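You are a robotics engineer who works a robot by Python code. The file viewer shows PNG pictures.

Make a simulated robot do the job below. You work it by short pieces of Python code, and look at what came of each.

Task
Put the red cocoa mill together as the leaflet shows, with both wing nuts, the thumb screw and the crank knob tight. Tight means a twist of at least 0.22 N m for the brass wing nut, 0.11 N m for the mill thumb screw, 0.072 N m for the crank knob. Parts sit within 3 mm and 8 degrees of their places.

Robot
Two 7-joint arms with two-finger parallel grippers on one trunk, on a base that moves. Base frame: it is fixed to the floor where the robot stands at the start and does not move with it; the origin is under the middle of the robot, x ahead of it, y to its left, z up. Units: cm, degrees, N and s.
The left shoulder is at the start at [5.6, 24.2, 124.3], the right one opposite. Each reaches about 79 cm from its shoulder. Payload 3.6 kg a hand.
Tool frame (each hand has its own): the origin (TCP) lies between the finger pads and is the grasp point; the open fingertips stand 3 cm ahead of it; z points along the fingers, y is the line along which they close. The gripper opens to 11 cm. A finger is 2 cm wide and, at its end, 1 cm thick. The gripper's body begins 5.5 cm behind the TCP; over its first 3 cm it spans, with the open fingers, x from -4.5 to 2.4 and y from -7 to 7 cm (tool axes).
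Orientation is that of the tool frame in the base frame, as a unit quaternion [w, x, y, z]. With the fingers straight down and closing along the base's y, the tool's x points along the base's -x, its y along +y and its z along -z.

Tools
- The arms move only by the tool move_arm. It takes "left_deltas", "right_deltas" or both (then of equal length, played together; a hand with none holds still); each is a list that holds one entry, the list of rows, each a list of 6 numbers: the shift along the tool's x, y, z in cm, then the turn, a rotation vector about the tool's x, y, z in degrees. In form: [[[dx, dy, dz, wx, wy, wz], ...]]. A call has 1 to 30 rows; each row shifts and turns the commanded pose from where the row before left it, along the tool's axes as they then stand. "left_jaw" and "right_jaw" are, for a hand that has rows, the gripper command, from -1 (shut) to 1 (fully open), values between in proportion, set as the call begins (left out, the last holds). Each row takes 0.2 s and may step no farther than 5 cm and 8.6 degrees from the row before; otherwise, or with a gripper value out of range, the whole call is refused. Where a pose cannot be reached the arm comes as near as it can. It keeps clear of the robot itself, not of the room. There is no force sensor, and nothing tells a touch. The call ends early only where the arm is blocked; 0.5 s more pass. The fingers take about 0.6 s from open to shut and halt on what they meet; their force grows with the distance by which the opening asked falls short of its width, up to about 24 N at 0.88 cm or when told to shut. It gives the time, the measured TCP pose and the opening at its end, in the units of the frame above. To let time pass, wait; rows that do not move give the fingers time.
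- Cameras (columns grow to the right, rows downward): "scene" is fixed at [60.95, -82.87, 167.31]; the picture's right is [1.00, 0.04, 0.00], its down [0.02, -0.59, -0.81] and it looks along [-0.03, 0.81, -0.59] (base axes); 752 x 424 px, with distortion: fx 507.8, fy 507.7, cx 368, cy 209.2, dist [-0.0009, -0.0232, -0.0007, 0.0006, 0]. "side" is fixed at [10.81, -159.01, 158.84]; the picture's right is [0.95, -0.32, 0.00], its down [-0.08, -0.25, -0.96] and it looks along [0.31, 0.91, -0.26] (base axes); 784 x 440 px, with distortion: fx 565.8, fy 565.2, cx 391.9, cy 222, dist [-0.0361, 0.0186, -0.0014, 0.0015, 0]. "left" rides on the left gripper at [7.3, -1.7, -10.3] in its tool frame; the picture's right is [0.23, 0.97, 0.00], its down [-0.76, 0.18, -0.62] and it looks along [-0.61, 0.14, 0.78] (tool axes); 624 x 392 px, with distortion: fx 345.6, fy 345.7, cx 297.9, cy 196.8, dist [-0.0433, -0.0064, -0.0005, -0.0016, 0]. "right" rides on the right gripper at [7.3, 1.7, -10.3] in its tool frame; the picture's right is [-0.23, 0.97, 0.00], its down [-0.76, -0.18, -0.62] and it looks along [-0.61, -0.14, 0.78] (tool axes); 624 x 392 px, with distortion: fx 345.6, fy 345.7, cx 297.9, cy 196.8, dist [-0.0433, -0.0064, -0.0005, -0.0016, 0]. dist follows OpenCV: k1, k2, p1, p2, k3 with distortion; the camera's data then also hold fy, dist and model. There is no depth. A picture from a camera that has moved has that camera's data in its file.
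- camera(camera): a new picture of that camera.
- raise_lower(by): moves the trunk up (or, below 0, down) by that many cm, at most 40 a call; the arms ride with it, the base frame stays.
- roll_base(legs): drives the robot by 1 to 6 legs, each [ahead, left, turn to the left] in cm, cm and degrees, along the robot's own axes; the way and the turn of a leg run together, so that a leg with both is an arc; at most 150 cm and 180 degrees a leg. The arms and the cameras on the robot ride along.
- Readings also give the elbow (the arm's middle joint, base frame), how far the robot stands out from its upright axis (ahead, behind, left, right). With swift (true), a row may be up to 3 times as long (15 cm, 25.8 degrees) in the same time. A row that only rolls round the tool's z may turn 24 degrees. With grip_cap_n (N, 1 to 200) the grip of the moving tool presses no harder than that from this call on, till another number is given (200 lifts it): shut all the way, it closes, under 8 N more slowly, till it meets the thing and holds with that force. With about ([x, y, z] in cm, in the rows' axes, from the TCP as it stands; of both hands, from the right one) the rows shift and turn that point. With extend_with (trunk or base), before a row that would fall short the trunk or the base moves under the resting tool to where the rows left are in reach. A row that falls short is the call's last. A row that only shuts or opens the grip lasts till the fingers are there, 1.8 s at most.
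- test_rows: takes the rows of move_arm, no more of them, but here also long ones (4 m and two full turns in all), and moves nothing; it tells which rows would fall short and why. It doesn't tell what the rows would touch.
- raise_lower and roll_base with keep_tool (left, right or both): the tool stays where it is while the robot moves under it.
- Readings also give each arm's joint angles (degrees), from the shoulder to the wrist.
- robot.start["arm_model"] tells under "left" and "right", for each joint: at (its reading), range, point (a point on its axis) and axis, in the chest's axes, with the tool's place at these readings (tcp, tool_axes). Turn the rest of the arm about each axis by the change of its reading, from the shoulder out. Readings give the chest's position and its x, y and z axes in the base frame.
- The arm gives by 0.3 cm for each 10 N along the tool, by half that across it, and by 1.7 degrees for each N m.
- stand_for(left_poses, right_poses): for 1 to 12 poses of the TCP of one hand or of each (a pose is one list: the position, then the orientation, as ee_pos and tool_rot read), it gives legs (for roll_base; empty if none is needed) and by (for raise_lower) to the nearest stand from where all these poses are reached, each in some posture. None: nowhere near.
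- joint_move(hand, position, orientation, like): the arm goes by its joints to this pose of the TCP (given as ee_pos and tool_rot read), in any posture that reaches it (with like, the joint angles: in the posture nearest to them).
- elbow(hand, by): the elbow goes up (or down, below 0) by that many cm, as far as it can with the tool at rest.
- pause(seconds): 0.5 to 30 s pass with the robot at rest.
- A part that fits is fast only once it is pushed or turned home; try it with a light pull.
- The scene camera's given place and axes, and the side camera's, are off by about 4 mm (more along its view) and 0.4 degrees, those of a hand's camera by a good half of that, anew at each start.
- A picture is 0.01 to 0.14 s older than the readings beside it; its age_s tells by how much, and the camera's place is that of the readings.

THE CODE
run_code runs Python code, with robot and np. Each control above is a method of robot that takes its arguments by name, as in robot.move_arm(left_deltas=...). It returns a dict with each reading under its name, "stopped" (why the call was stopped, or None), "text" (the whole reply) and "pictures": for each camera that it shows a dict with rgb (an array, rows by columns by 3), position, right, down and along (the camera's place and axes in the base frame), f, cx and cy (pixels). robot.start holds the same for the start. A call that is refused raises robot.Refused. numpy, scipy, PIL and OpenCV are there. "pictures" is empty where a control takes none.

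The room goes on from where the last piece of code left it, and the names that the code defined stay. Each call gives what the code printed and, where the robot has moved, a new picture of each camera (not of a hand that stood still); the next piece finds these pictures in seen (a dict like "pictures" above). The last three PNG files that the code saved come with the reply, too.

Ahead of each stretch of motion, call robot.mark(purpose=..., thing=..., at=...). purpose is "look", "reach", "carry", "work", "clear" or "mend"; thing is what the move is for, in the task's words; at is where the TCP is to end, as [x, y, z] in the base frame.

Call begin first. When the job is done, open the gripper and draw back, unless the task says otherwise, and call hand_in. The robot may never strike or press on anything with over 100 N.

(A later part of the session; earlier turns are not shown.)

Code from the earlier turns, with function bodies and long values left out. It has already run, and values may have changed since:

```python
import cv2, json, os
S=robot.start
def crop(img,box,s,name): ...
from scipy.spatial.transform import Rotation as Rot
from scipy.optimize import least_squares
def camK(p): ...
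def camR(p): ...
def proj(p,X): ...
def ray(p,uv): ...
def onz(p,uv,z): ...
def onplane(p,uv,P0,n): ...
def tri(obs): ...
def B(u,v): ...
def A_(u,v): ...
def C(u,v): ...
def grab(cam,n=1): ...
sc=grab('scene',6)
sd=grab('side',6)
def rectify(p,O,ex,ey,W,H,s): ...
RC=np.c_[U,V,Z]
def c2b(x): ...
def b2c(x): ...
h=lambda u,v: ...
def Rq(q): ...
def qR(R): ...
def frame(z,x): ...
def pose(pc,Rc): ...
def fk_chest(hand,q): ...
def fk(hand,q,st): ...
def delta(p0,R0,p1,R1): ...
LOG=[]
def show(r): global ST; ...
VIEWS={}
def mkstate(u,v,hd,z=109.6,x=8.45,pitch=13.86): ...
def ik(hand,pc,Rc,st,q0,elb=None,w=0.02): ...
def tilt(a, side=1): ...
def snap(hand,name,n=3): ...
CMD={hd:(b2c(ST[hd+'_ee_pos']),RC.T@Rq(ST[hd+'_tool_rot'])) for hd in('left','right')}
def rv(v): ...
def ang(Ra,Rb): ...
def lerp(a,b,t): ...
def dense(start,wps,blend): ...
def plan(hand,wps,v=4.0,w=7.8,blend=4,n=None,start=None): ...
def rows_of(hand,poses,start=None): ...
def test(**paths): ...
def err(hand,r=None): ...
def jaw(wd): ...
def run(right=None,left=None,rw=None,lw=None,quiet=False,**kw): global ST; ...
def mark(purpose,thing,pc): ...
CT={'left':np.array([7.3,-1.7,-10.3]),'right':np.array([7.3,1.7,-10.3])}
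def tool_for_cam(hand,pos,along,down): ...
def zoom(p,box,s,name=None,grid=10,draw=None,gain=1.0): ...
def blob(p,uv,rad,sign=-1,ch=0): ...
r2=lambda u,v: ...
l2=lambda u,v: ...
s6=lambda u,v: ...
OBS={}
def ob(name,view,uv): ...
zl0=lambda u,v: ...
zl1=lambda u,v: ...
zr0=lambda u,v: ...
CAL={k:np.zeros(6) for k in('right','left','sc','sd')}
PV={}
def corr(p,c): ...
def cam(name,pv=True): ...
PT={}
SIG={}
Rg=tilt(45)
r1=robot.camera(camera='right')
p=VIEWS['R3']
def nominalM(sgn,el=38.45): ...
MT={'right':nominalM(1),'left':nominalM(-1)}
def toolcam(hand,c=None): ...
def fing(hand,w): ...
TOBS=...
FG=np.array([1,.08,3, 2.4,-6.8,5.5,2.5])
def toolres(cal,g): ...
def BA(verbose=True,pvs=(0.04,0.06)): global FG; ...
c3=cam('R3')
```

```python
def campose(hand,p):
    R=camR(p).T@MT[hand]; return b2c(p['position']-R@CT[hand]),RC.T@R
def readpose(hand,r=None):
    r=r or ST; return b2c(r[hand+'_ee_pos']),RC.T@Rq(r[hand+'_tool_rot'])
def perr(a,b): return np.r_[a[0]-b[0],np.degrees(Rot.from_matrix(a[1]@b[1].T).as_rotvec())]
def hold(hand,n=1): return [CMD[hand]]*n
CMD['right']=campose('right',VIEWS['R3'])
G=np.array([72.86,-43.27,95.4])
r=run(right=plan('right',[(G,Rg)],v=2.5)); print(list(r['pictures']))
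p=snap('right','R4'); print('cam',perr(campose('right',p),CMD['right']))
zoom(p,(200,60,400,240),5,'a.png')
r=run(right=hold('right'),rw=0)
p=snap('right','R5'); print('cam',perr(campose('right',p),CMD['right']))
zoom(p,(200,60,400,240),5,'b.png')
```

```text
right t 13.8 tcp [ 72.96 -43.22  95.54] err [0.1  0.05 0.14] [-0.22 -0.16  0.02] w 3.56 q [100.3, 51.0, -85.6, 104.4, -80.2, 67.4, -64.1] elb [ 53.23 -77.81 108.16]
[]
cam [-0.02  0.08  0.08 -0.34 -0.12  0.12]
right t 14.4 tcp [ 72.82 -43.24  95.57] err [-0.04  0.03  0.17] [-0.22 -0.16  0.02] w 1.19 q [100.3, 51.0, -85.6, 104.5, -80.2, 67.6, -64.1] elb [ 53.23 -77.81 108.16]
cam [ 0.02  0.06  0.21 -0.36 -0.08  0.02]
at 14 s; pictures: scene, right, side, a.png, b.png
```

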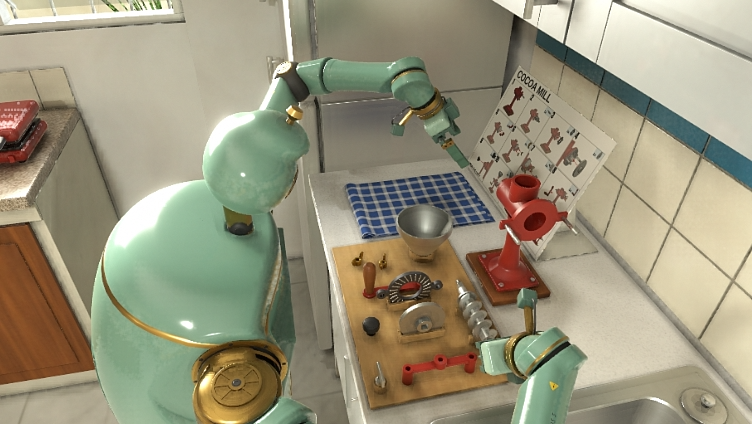

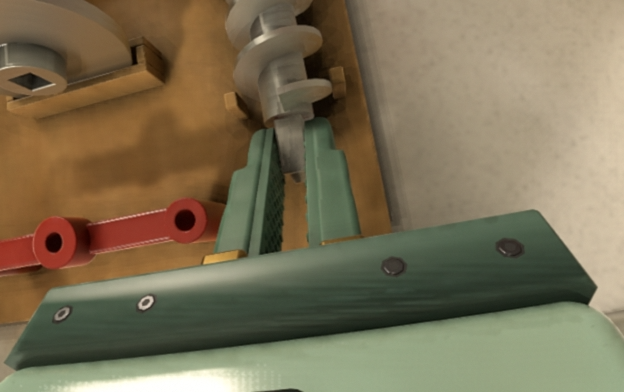

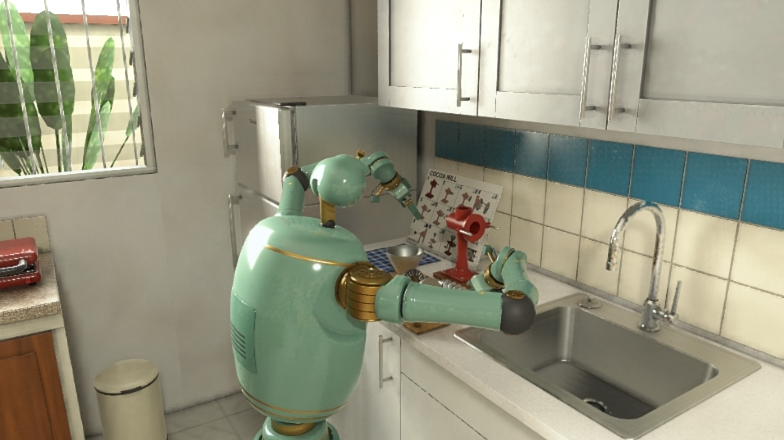

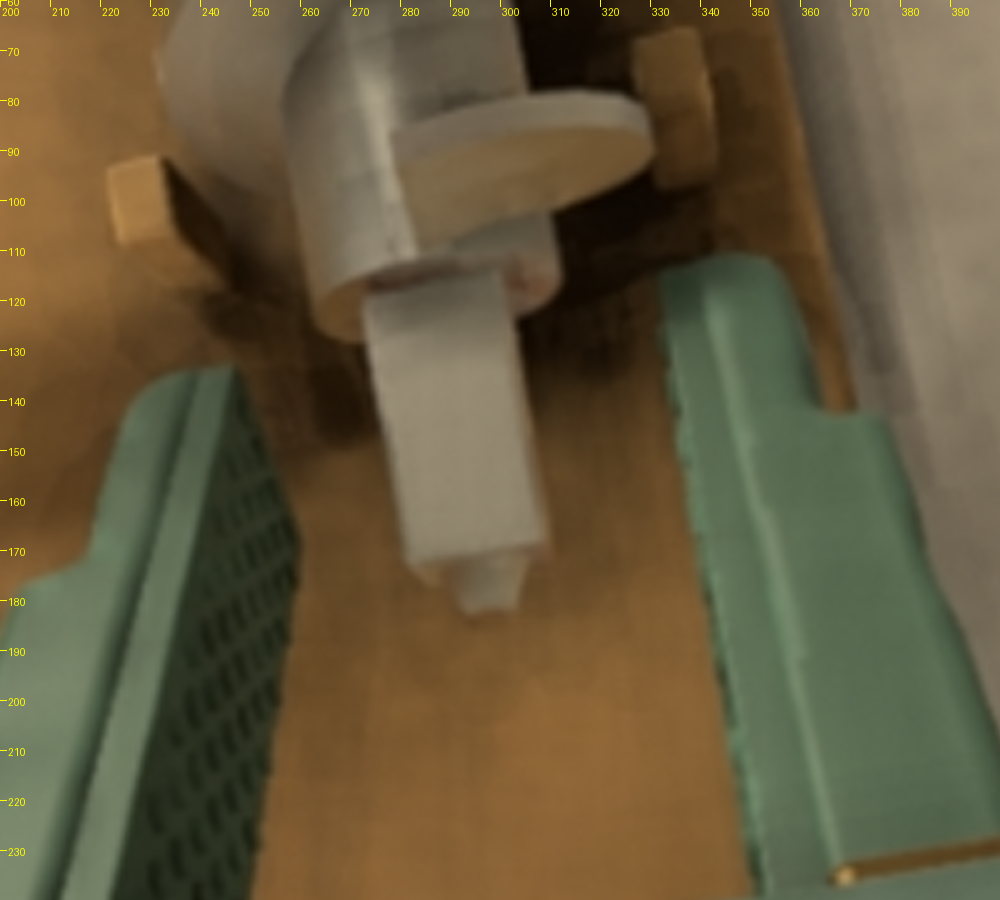

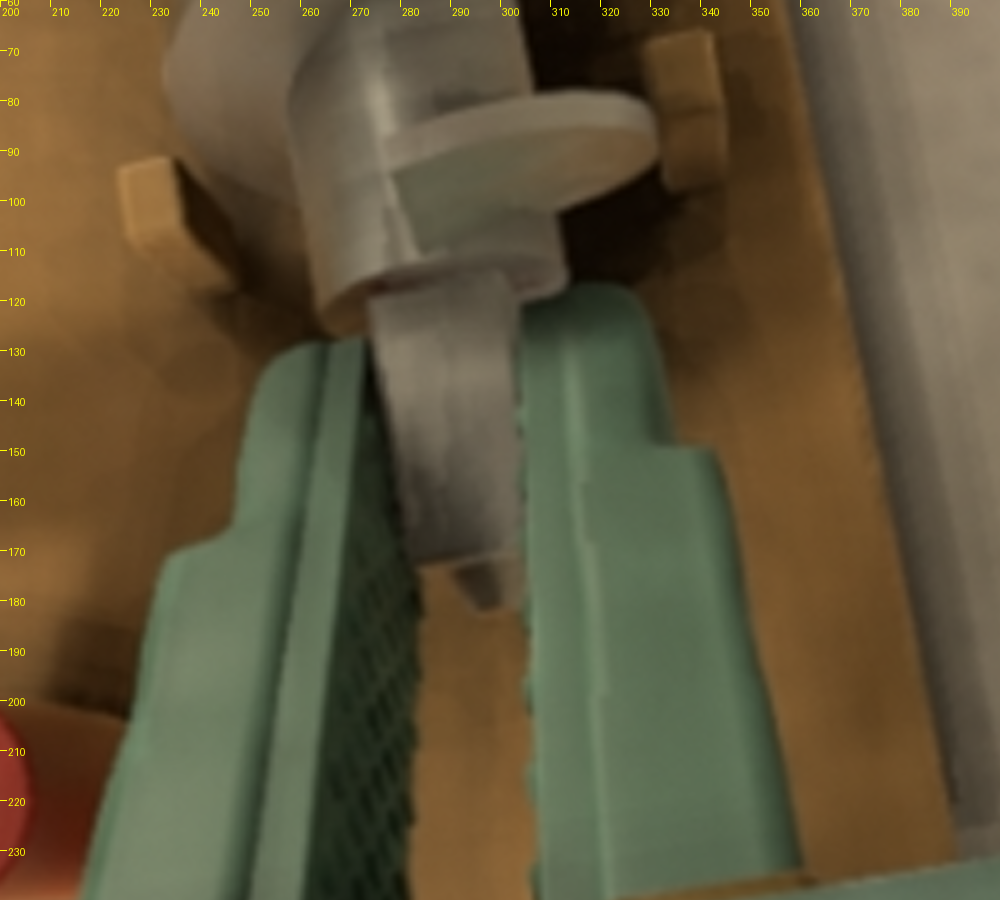

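```python
CMD['right']=(CMD['right'][0]+[0,.05,.12],rv([-.25,-.1,.03])@CMD['right'][1]); Ra=CMD['right'][1]; G=CMD['right'][0].copy()
for vn in('R4',):
    for k in('bC','b2'): ob(k,vn,blob(VIEWS[vn],proj(cam(vn),c2b(PT[k]))[0],13))
ob('atip','R4',[297.7,182])
for k,a3,a4 in(('sq1',(130+645/4,413/4),(200+409/5,60+562/5)),('sq2',(130+730/4,400/4),(200+543/5,60+540/5)),('sq3',(130+622/4,260/4),(200+362/5,60+293/5)),('sq4',(130+703/4,243/4),(200+500/5,60+270/5))):
    ob(k,'R3',a3);ob(k,'R4',a4);SIG[k]=.7
mark('carry','auger',[84.25,-32.5,111.8])
r=run(right=plan('right',[(G+[0,0,3.5],Ra)],v=2))
p=snap('right','R6'); print('cam',perr(campose('right',p),CMD['right']))
zoom(p,(200,0,400,200),5,'a.png')
s1=grab('scene',2); zoom(s1,(430,250,560,380),7,'b.png',draw=[(proj(cam('sc'),c2b([[72.86,-24.52,97.55],[72.86,-35,97.55]])),(255,0,255),2)])
```

```text
right t 15.7 tcp [ 72.85 -43.14  99.06] err [-0.01  0.08  0.04] [-0.31  0.16  0.4 ] w 1.19 q [104.1, 50.3, -84.1, 103.7, -79.6, 72.1, -63.4] elb [ 53.56 -77.75 109.43]
cam [ 0.19  0.13  0.07 -0.43  0.15  0.35]
at 16 s; pictures: scene, right, side, a.png, b.png
```

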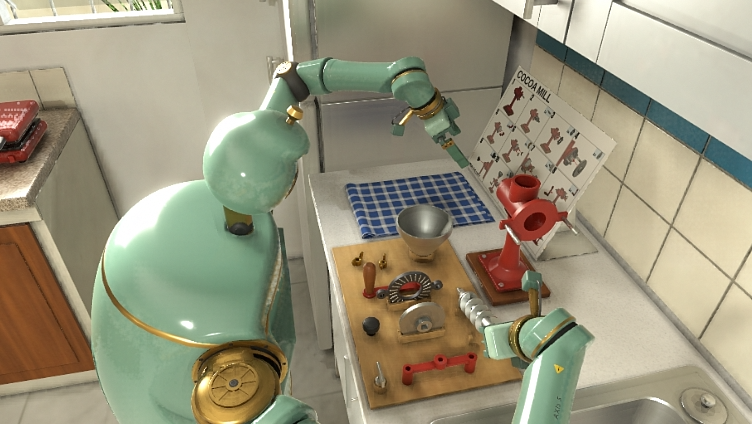

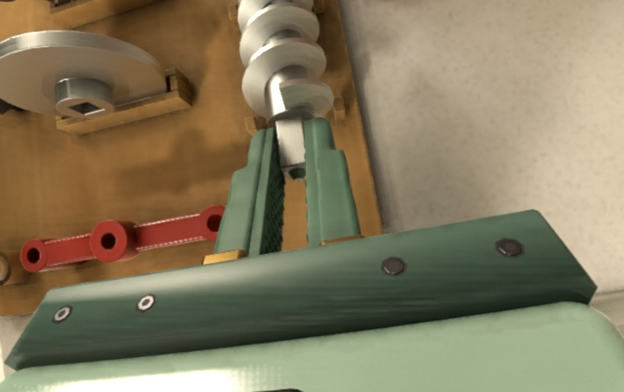

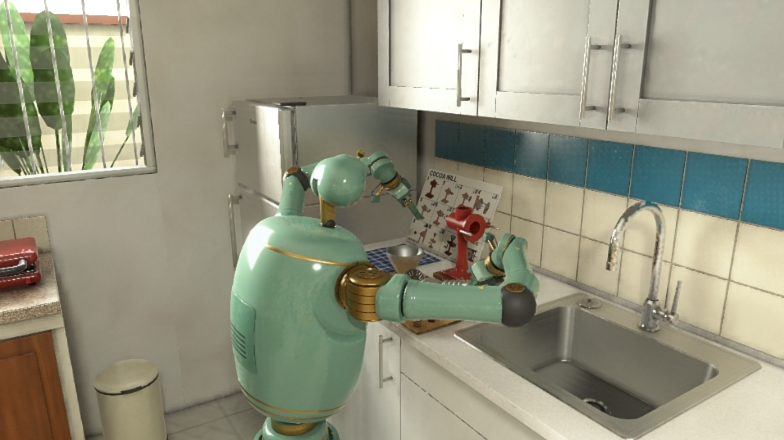

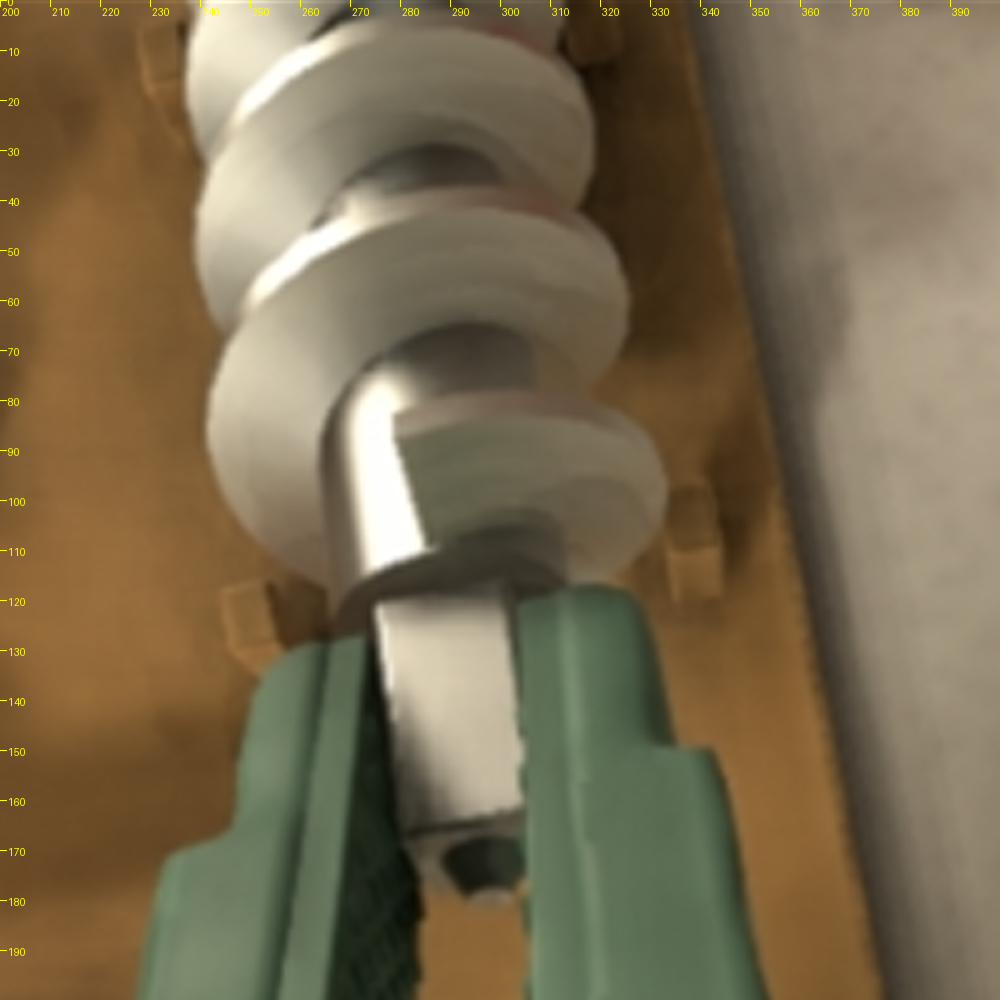

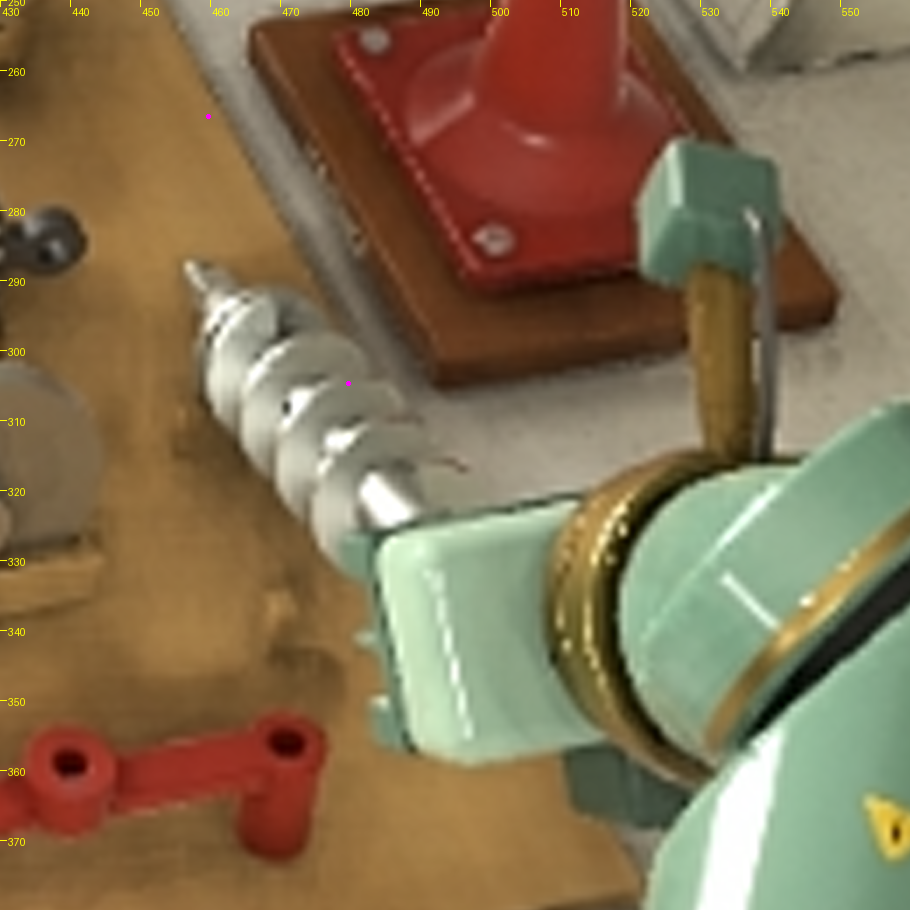

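```python
mark('mend','auger',G)
r=run(right=plan('right',[(G,Ra)],v=1.2))
p=snap('right','R7'); zoom(p,(200,0,400,200),5,'a.png')
s1=grab('scene',2); zoom(s1,(430,250,560,380),7,'b.png',draw=[(proj(cam('sc'),c2b([[72.6,-24.52,94.06]])),(255,0,255),2)])
```

```text
right t 17.0 tcp [ 72.91 -42.99  95.75] err [0.05 0.23 0.23] [0.44 0.04 0.49] w 1.19 q [99.7, 50.6, -84.7, 103.8, -80.0, 68.2, -64.8] elb [ 53.39 -77.77 107.83]
at 17 s; pictures: scene, right, side, a.png, b.png
```

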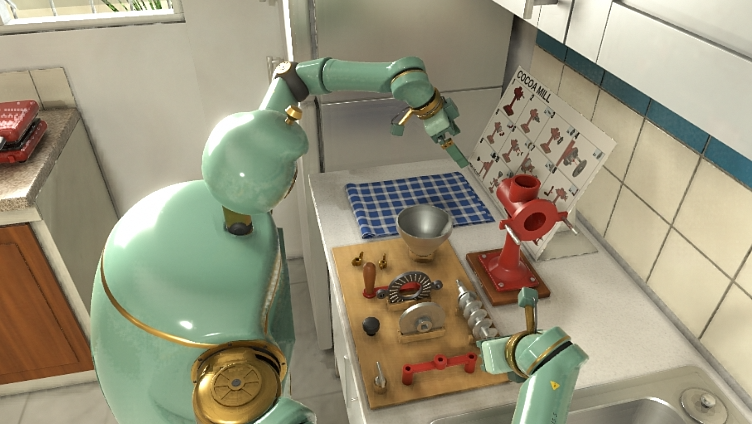

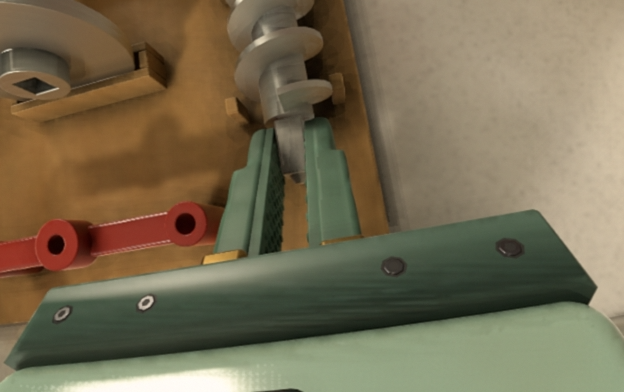

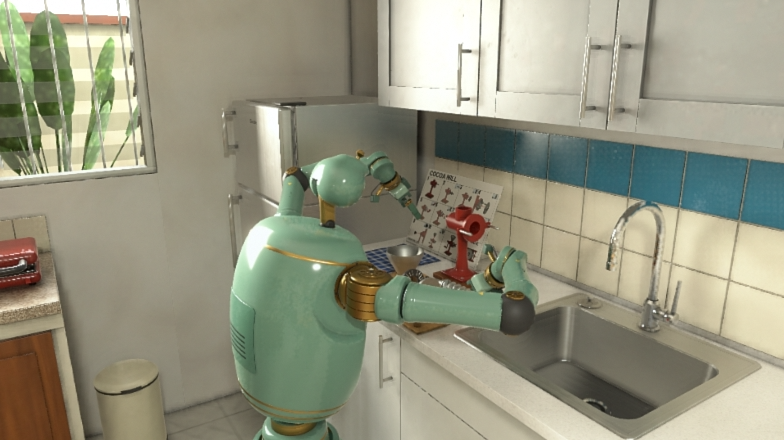

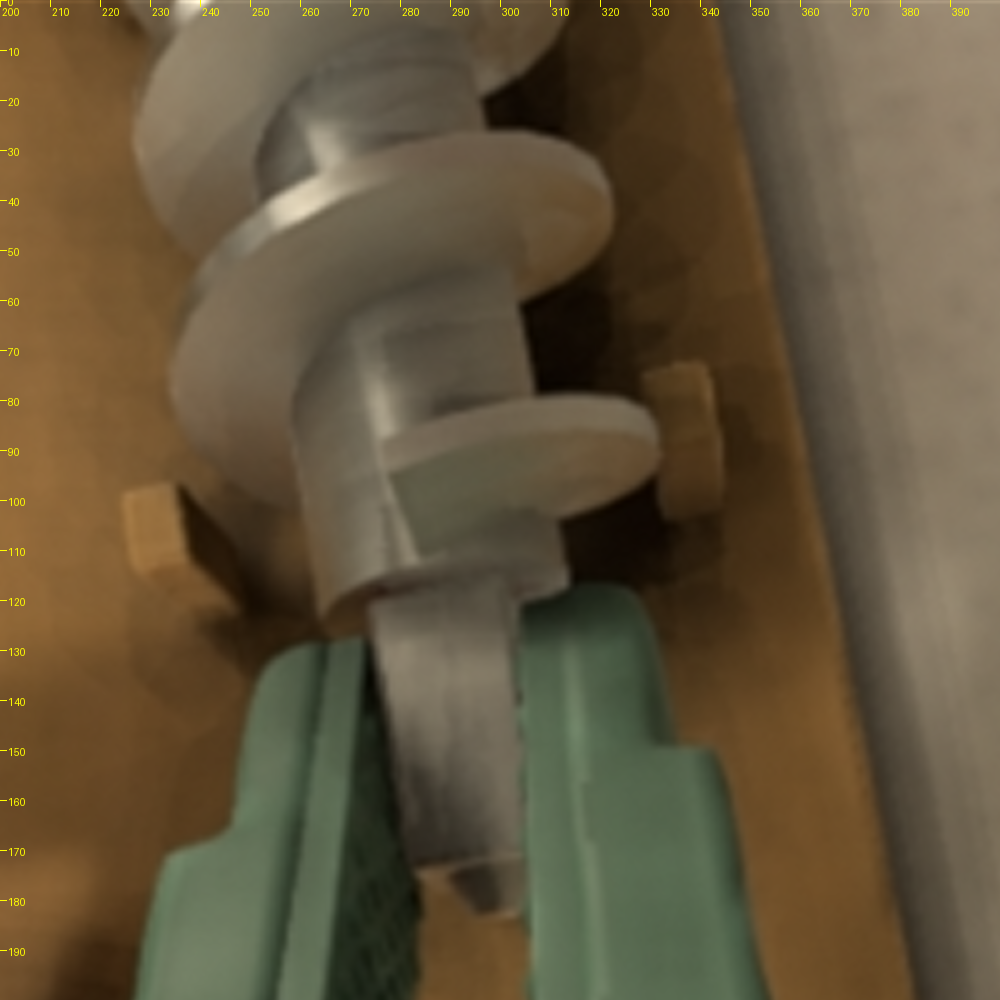

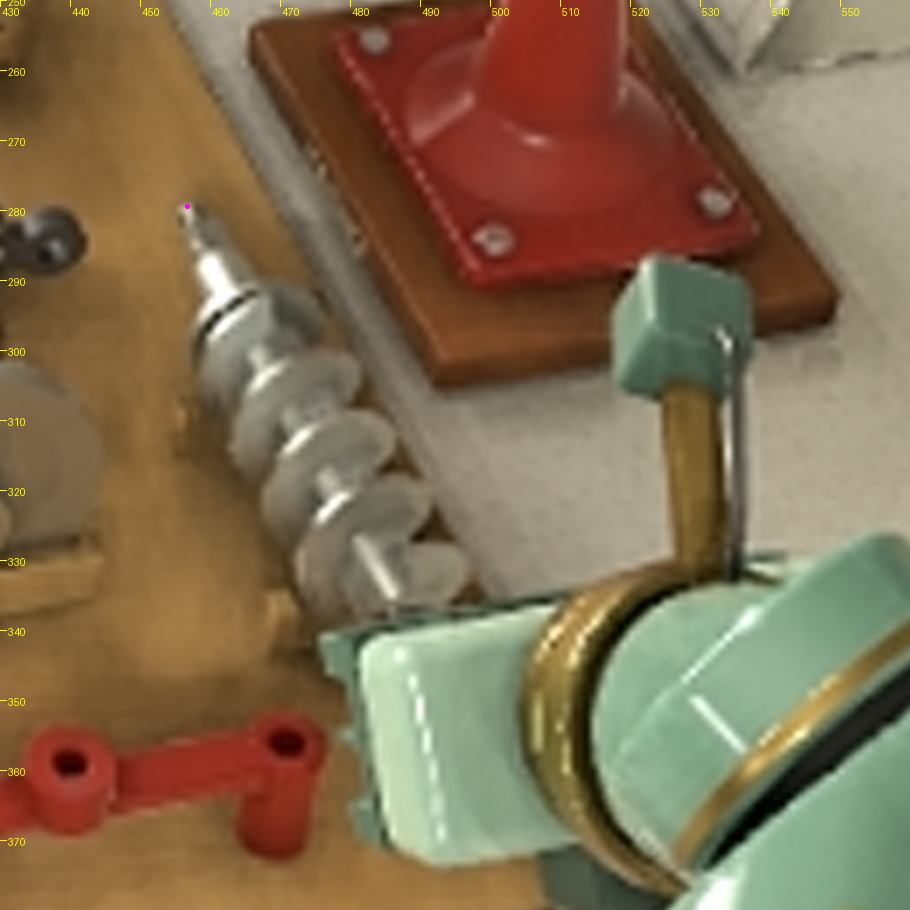

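```python
G2=np.array([72.82,-36.3,95.35]); Rb=tilt(40)
mark('reach','auger',G2)
r=run(right=hold('right',1)+plan('right',[(G+[0,0.6,2.6],Ra)],v=2.5),rw=3.4)
p=snap('right','R8'); print('cam',perr(campose('right',p),CMD['right']))
zoom(p,(200,0,400,200),5,'a.png')
```

```text
right t 18.4 tcp [ 73.18 -42.35  98.25] err [0.32 0.27 0.13] [ 0.2  -0.14 -0.3 ] w 3.4 q [102.5, 49.6, -83.7, 103.9, -80.5, 70.1, -62.0] elb [ 53.76 -77.21 109.18]
cam [ 0.34  0.26  0.05 -0.03 -0.13 -0.13]
at 18 s; pictures: scene, right, side, a.png
```

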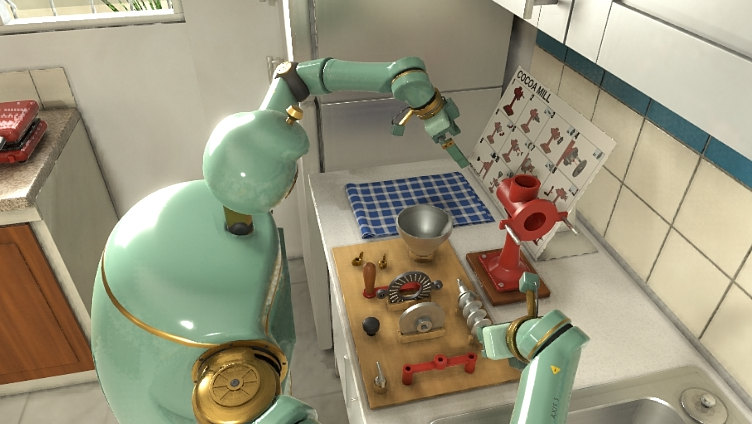

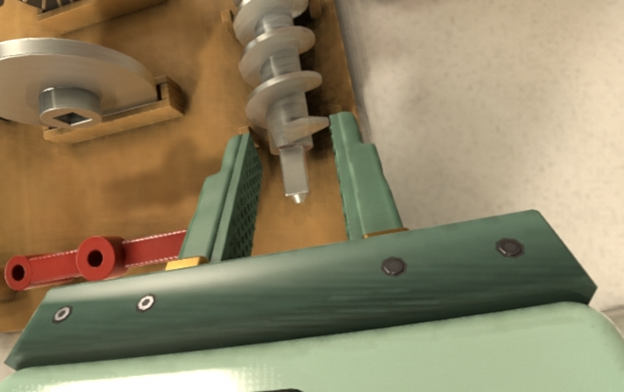

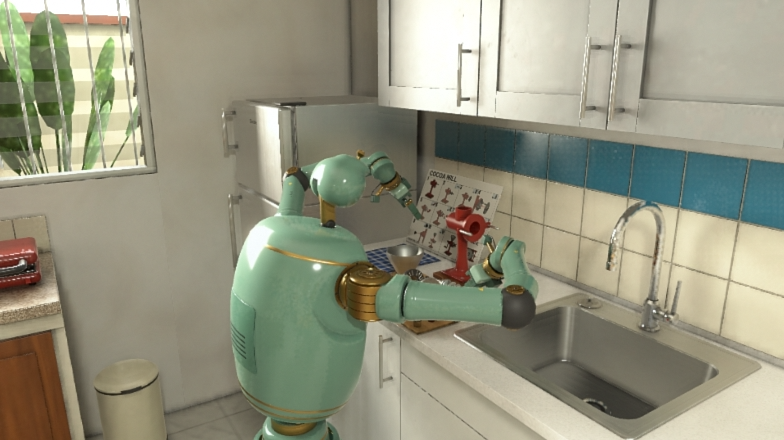

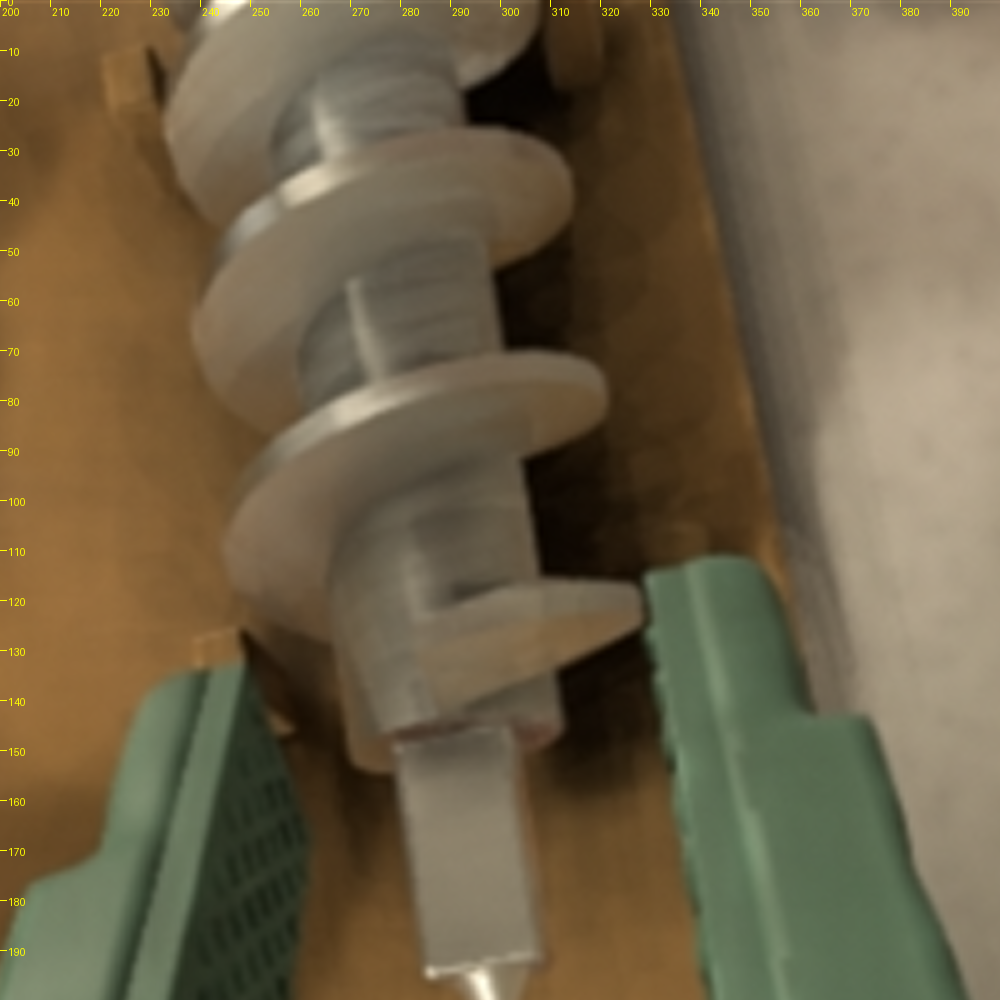

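```python
for r_,c in LOG:
    pf=fk('right',r_['right_joint angles'],r_); pf=(b2c(pf[0]),RC.T@pf[1])
    print(r_['clock'],r_['robot x, y, heading'],r_['chest position'],'R',perr(readpose('right',r_),c['right']),'FK',perr(pf,c['right']),'L',perr(readpose('left',r_),c['left']))
c8=cam('R8')
for k in('b1','bC'): ob(k,'R8',blob(VIEWS['R8'],proj(c8,c2b(PT[k]))[0],12)); print(OBS[k]['R8']-proj(c8,c2b(PT[k]))[0])
for k in('b1','bC'): ob(k,'R6',blob(VIEWS['R6'],proj(cam('R6'),c2b(PT[k]))[0],12)); print(OBS[k]['R6']-proj(cam('R6'),c2b(PT[k]))[0])
for uv in [(285.5,194.5),(308.5,191.5),(279.2,149),(302,146)]: print(b2c(onz(c8,np.array(uv),94.55)))
```

```text
8.6 [27.9, -25.27, 13.4] [36.31, -23.21, 109.57] R [-0.23 -0.16 -0.07 -0.01 -0.11 -0.  ] FK [-0.16 -0.2  -0.01 -0.21 -0.13  0.02] L [-0.02 -0.12  0.24 -0.12  0.23 -0.07]
12.1 [27.9, -25.27, 13.3] [36.3, -23.2, 109.63] R [-0.22 -0.35 -0.05 -0.09  0.27  0.02] FK [-0.16 -0.46 -0.25 -0.02  0.22 -0.03] L [-0.03 -0.04  0.16 -0.12  0.23 -0.07]
13.8 [27.9, -25.27, 13.4] [36.22, -23.13, 109.69] R [ 0.1   0.05  0.14 -0.22 -0.16  0.02] FK [ 0.03  0.05  0.2  -0.18 -0.34  0.01] L [-0.02 -0.04  0.15 -0.12  0.23 -0.07]
14.4 [27.9, -25.27, 13.3] [36.21, -23.14, 109.69] R [-0.04  0.03  0.17 -0.22 -0.16  0.02] FK [-0.09  0.06  0.19 -0.25 -0.17  0.15] L [-0.04 -0.04  0.16 -0.12  0.23 -0.07]
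15.7 [27.9, -25.27, 13.3] [36.23, -23.13, 109.69] R [-0.01  0.08  0.04 -0.31  0.16  0.4 ] FK [ 0.02  0.1   0.04 -0.42  0.05  0.39] L [-0.02 -0.04  0.15 -0.12  0.23 -0.07]
17.0 [27.89, -25.27, 13.4] [36.12, -23.23, 109.72] R [0.05 0.23 0.23 0.44 0.04 0.49] FK [-0.02  0.08  0.29  0.49  0.03  0.41] L [-0.   -0.13  0.16 -0.12  0.23 -0.07]
18.4 [27.9, -25.27, 13.3] [36.17, -23.19, 109.62] R [ 0.32  0.27  0.13  0.2  -0.14 -0.3 ] FK [ 0.13  0.14  0.05  0.11 -0.21 -0.17] L [-0.01 -0.1   0.09 -0.12  0.23 -0.07]
[ 1.78 -0.45]
[ 2.44 -0.59]
[0.03 0.27]
[0.91 0.16]
[ 72.16 -42.3   94.55]
[ 73.3  -42.37  94.55]
[ 72.22 -40.    94.55]
[ 73.37 -40.09  94.55]
at 18 s; pictures: none, as the robot has not moved
```

```python
CMD['right']=(CMD['right'][0]+[.1,.1,.05],CMD['right'][1])
G2=np.array([72.78,-36.15,95.35])
r=run(right=plan('right',[(G2+[0,-0.8,2.9],Rb),(G2,Rb)],v=3,blend=1.5),rw=5.3)
p=snap('right','R9'); print('cam',perr(campose('right',p),CMD['right']))
r=run(right=hold('right'),rw=0)
p=snap('right','R10'); zoom(p,(180,0,420,240),4,'a.png')
mark('carry','auger',[84.25,-31.7,111.7])
r=run(right=plan('right',[(G2+[0,0,4],Rb)],v=2))
p=snap('right','R11'); print('cam',perr(campose('right',p),CMD['right']))
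zoom(p,(180,0,420,240),4,'b.png')
s1=grab('scene',2); zoom(s1,(430,230,560,360),7,'c.png',draw=[(proj(cam('sc'),c2b([[72.6,-24.35,98.06]])),(255,0,255),2)])
```

```text
right t 19.8 tcp [ 72.88 -36.23  95.34] err [ 0.1  -0.08 -0.01] [ 0.32 -0.06  0.02] w 5.28 q [104.0, 39.3, -88.9, 103.1, -87.0, 65.3, -50.5] elb [ 57.29 -72.97 109.27]
cam [ 0.13 -0.08 -0.13  0.17 -0.09 -0.06]
right t 20.8 tcp [ 72.79 -36.11  95.26] err [ 0.01  0.04 -0.09] [0.19 0.11 0.08] w 4.15 q [104.0, 39.3, -88.9, 103.2, -87.1, 65.4, -50.4] elb [ 57.29 -72.97 109.27]
right t 22.1 tcp [ 72.84 -36.25  99.32] err [ 0.06 -0.1  -0.03] [ 0.06 -0.13  0.07] w 4.15 q [108.0, 39.0, -86.8, 102.6, -85.4, 69.7, -50.4] elb [ 57.5  -72.83 111.17]
cam [ 0.15 -0.09 -0.05 -0.02 -0.14  0.03]
at 22 s; pictures: scene, right, side, a.png, b.png, c.png
```

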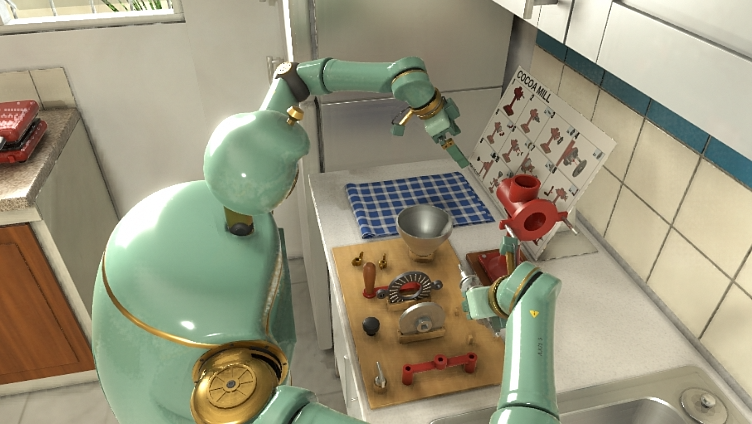

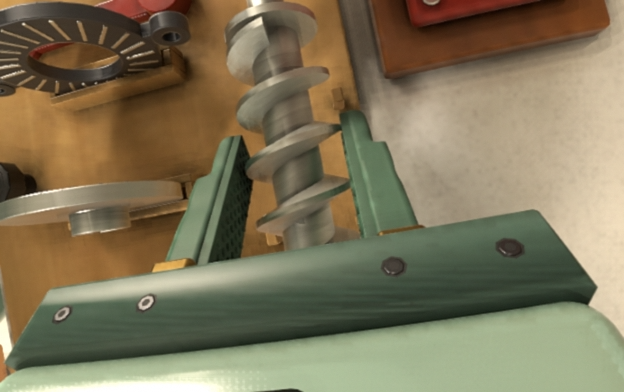

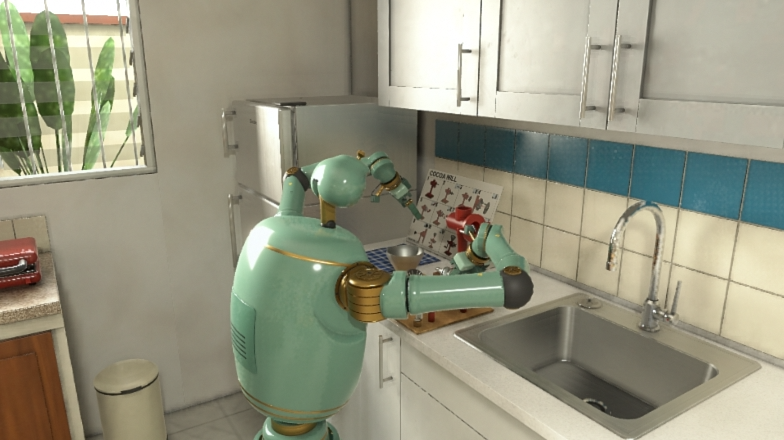

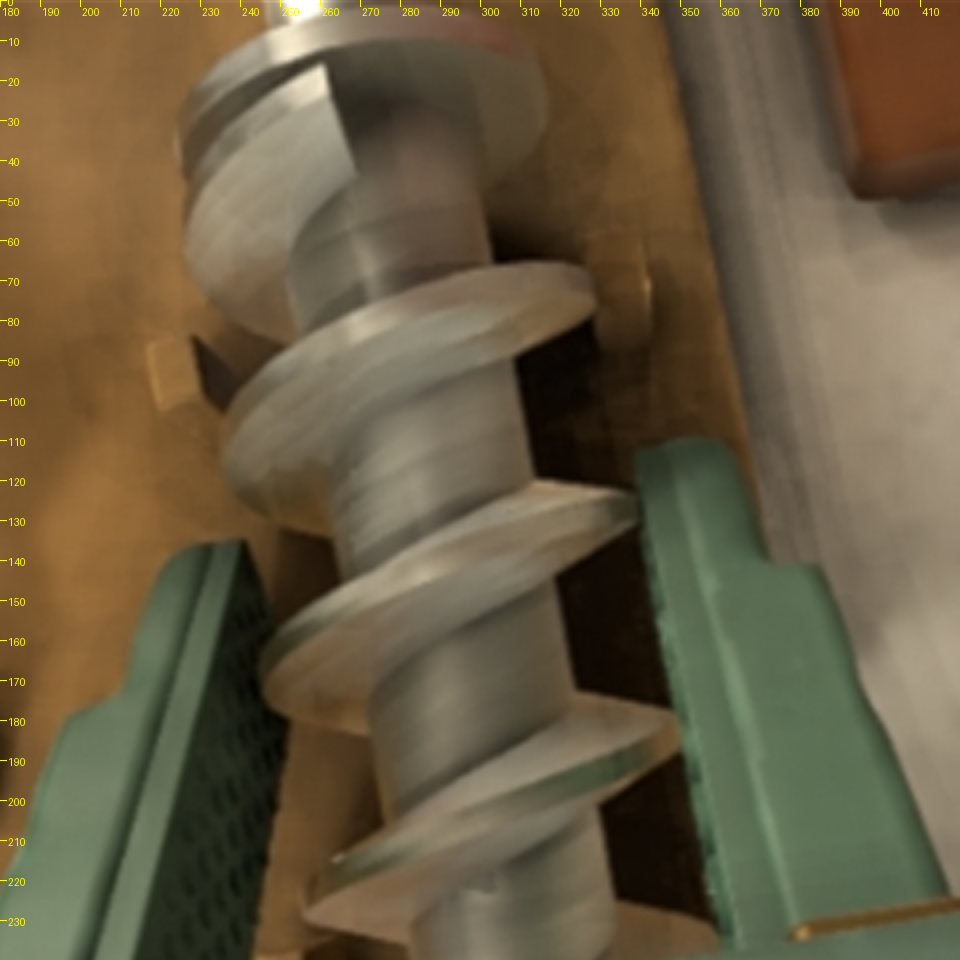

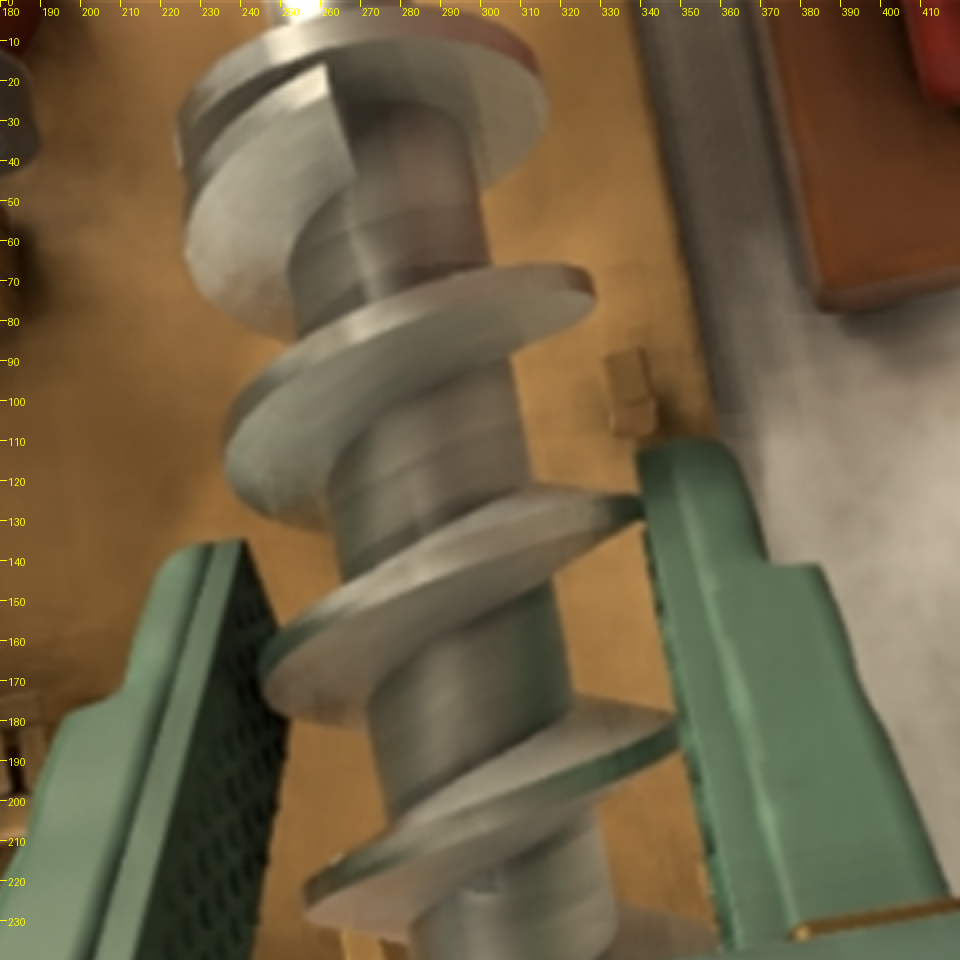

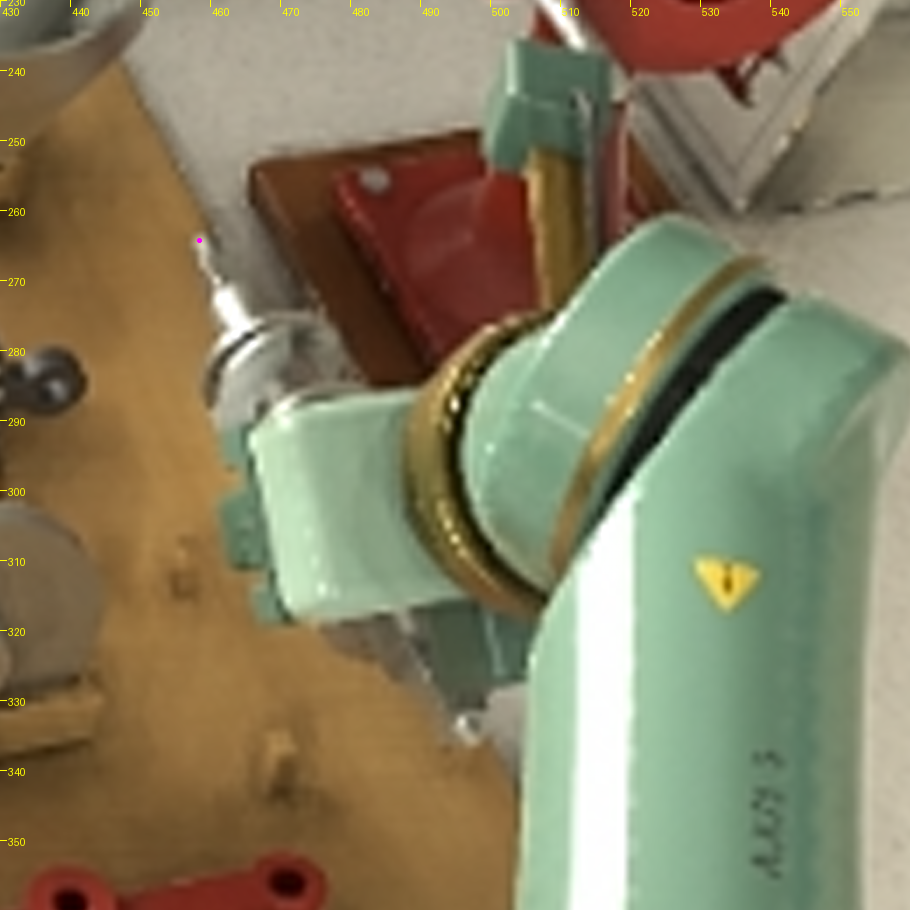

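```python
p=VIEWS['R11']; ob('rv1','R11',blob(p,proj(cam('R11'),c2b(PT['rv1']))[0]+[0,0],9,1,1)) if False else None
ob('rv3','sc',blob(sc,[532.3,278.5],4,1,1)); print('rv3',b2c(onz(cam('sc'),OBS['rv3']['sc'],93.9)))
def circ(c,r,n,N=72,a0=0,a1=360):
    n=np.array(n,float);n/=np.linalg.norm(n); e1=np.cross(n,[0,0,1.]) if abs(n[2])<.9 else np.array([1.,0,0])-n*n[0]; e1/=np.linalg.norm(e1); e2=np.cross(e1,n) if abs(n[2])<.9 else np.cross(n,e1)
    t=np.radians(np.linspace(a0,a1,N))[:,None]; return np.array(c)+r*(np.cos(t)*e1+np.sin(t)*e2)
def pc(c,X): return proj(c,c2b(X))
cs=cam('sc'); cd=cam('sd')
def millmodel(u,v,z):
    L=[circ([u,v,z],2.25,[0,1,0]),circ([u,v,z],4.4,[0,1,0])]
    for s in(-1,1): L+=[np.array([[u+5.6*s,v,z],[u+5.6*s,v-5,z]])]
    L+=[circ([u,-23.1,115.3],2.5,[0,0,1])]
    return L
zoom(sc,(490,165,590,250),12,'a.png',draw=[(pc(cs,X),(0,255,255),'line') for X in millmodel(84.3,-28.7,110.3)])
zoom(sd,(440,200,505,250),16,'b.png',draw=[(pc(cd,X),(0,255,255),'line') for X in millmodel(84.3,-28.7,110.3)])
```

```text
rv3 [ 87.81 -27.45  93.9 ]
at 22 s; pictures: a.png, b.png
```

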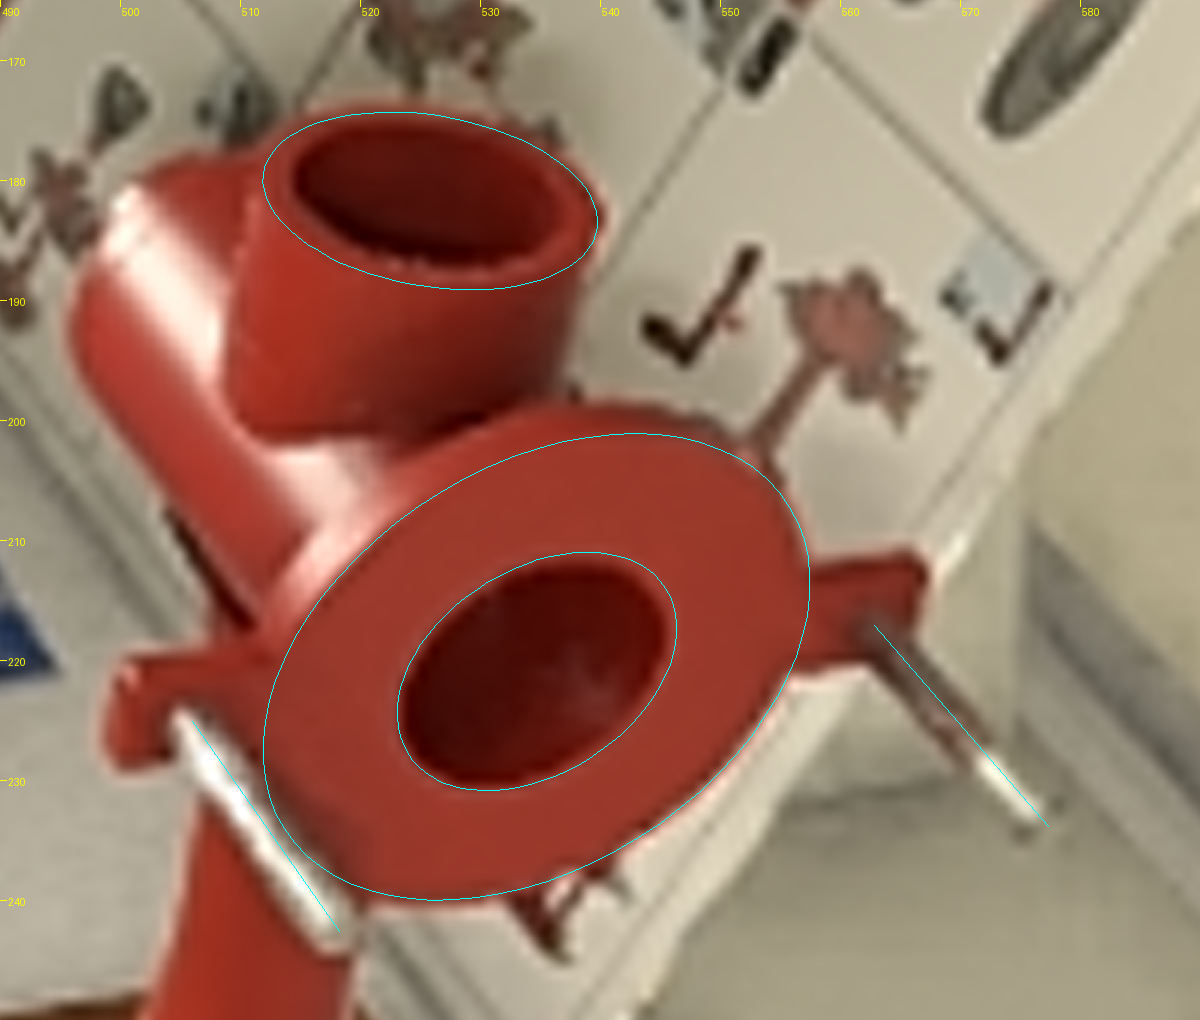

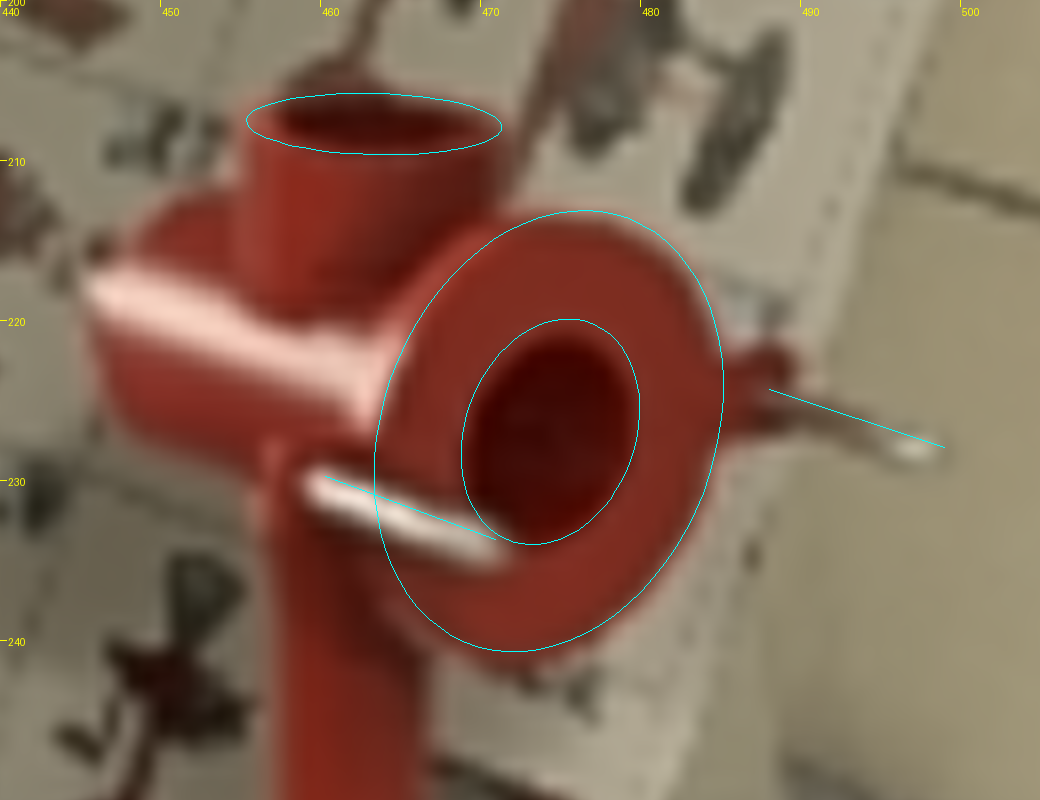

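```python
I0=np.array([84.3,-37.2,111.5])
P=plan('right',[(np.array([81.5,-42.9,103.5]),Rb),(np.array([84.3,-42.9,111.5]),Rb),(I0,Rb)],v=2.6,blend=1.6)
test(right=P)
r=run(right=P)
p=snap('right','R12'); print('cam',perr(campose('right',p),CMD['right']))
zoom(p,(100,0,480,200),4,'a.png',draw=[(pc(cam('R12'),X),(0,255,255),'line') for X in millmodel(84.3,-28.7,110.22)[:4]])
s1=grab('scene',2); zoom(s1,(470,140,610,280),7,'b.png')
```

```text
{'right': 12} every row is in reach
right t 24.9 tcp [ 84.36 -37.35 111.34] err [ 0.06 -0.15 -0.16] [ 0.06 -0.13  0.07] w 4.15 q [119.9, 20.7, -86.3, 56.4, -80.4, 96.8, -80.7] elb [ 60.35 -63.69 117.73]
cam [-0.11  0.03 -0.2  -0.04 -0.13  0.03]
at 25 s; pictures: scene, right, side, a.png, b.png
```

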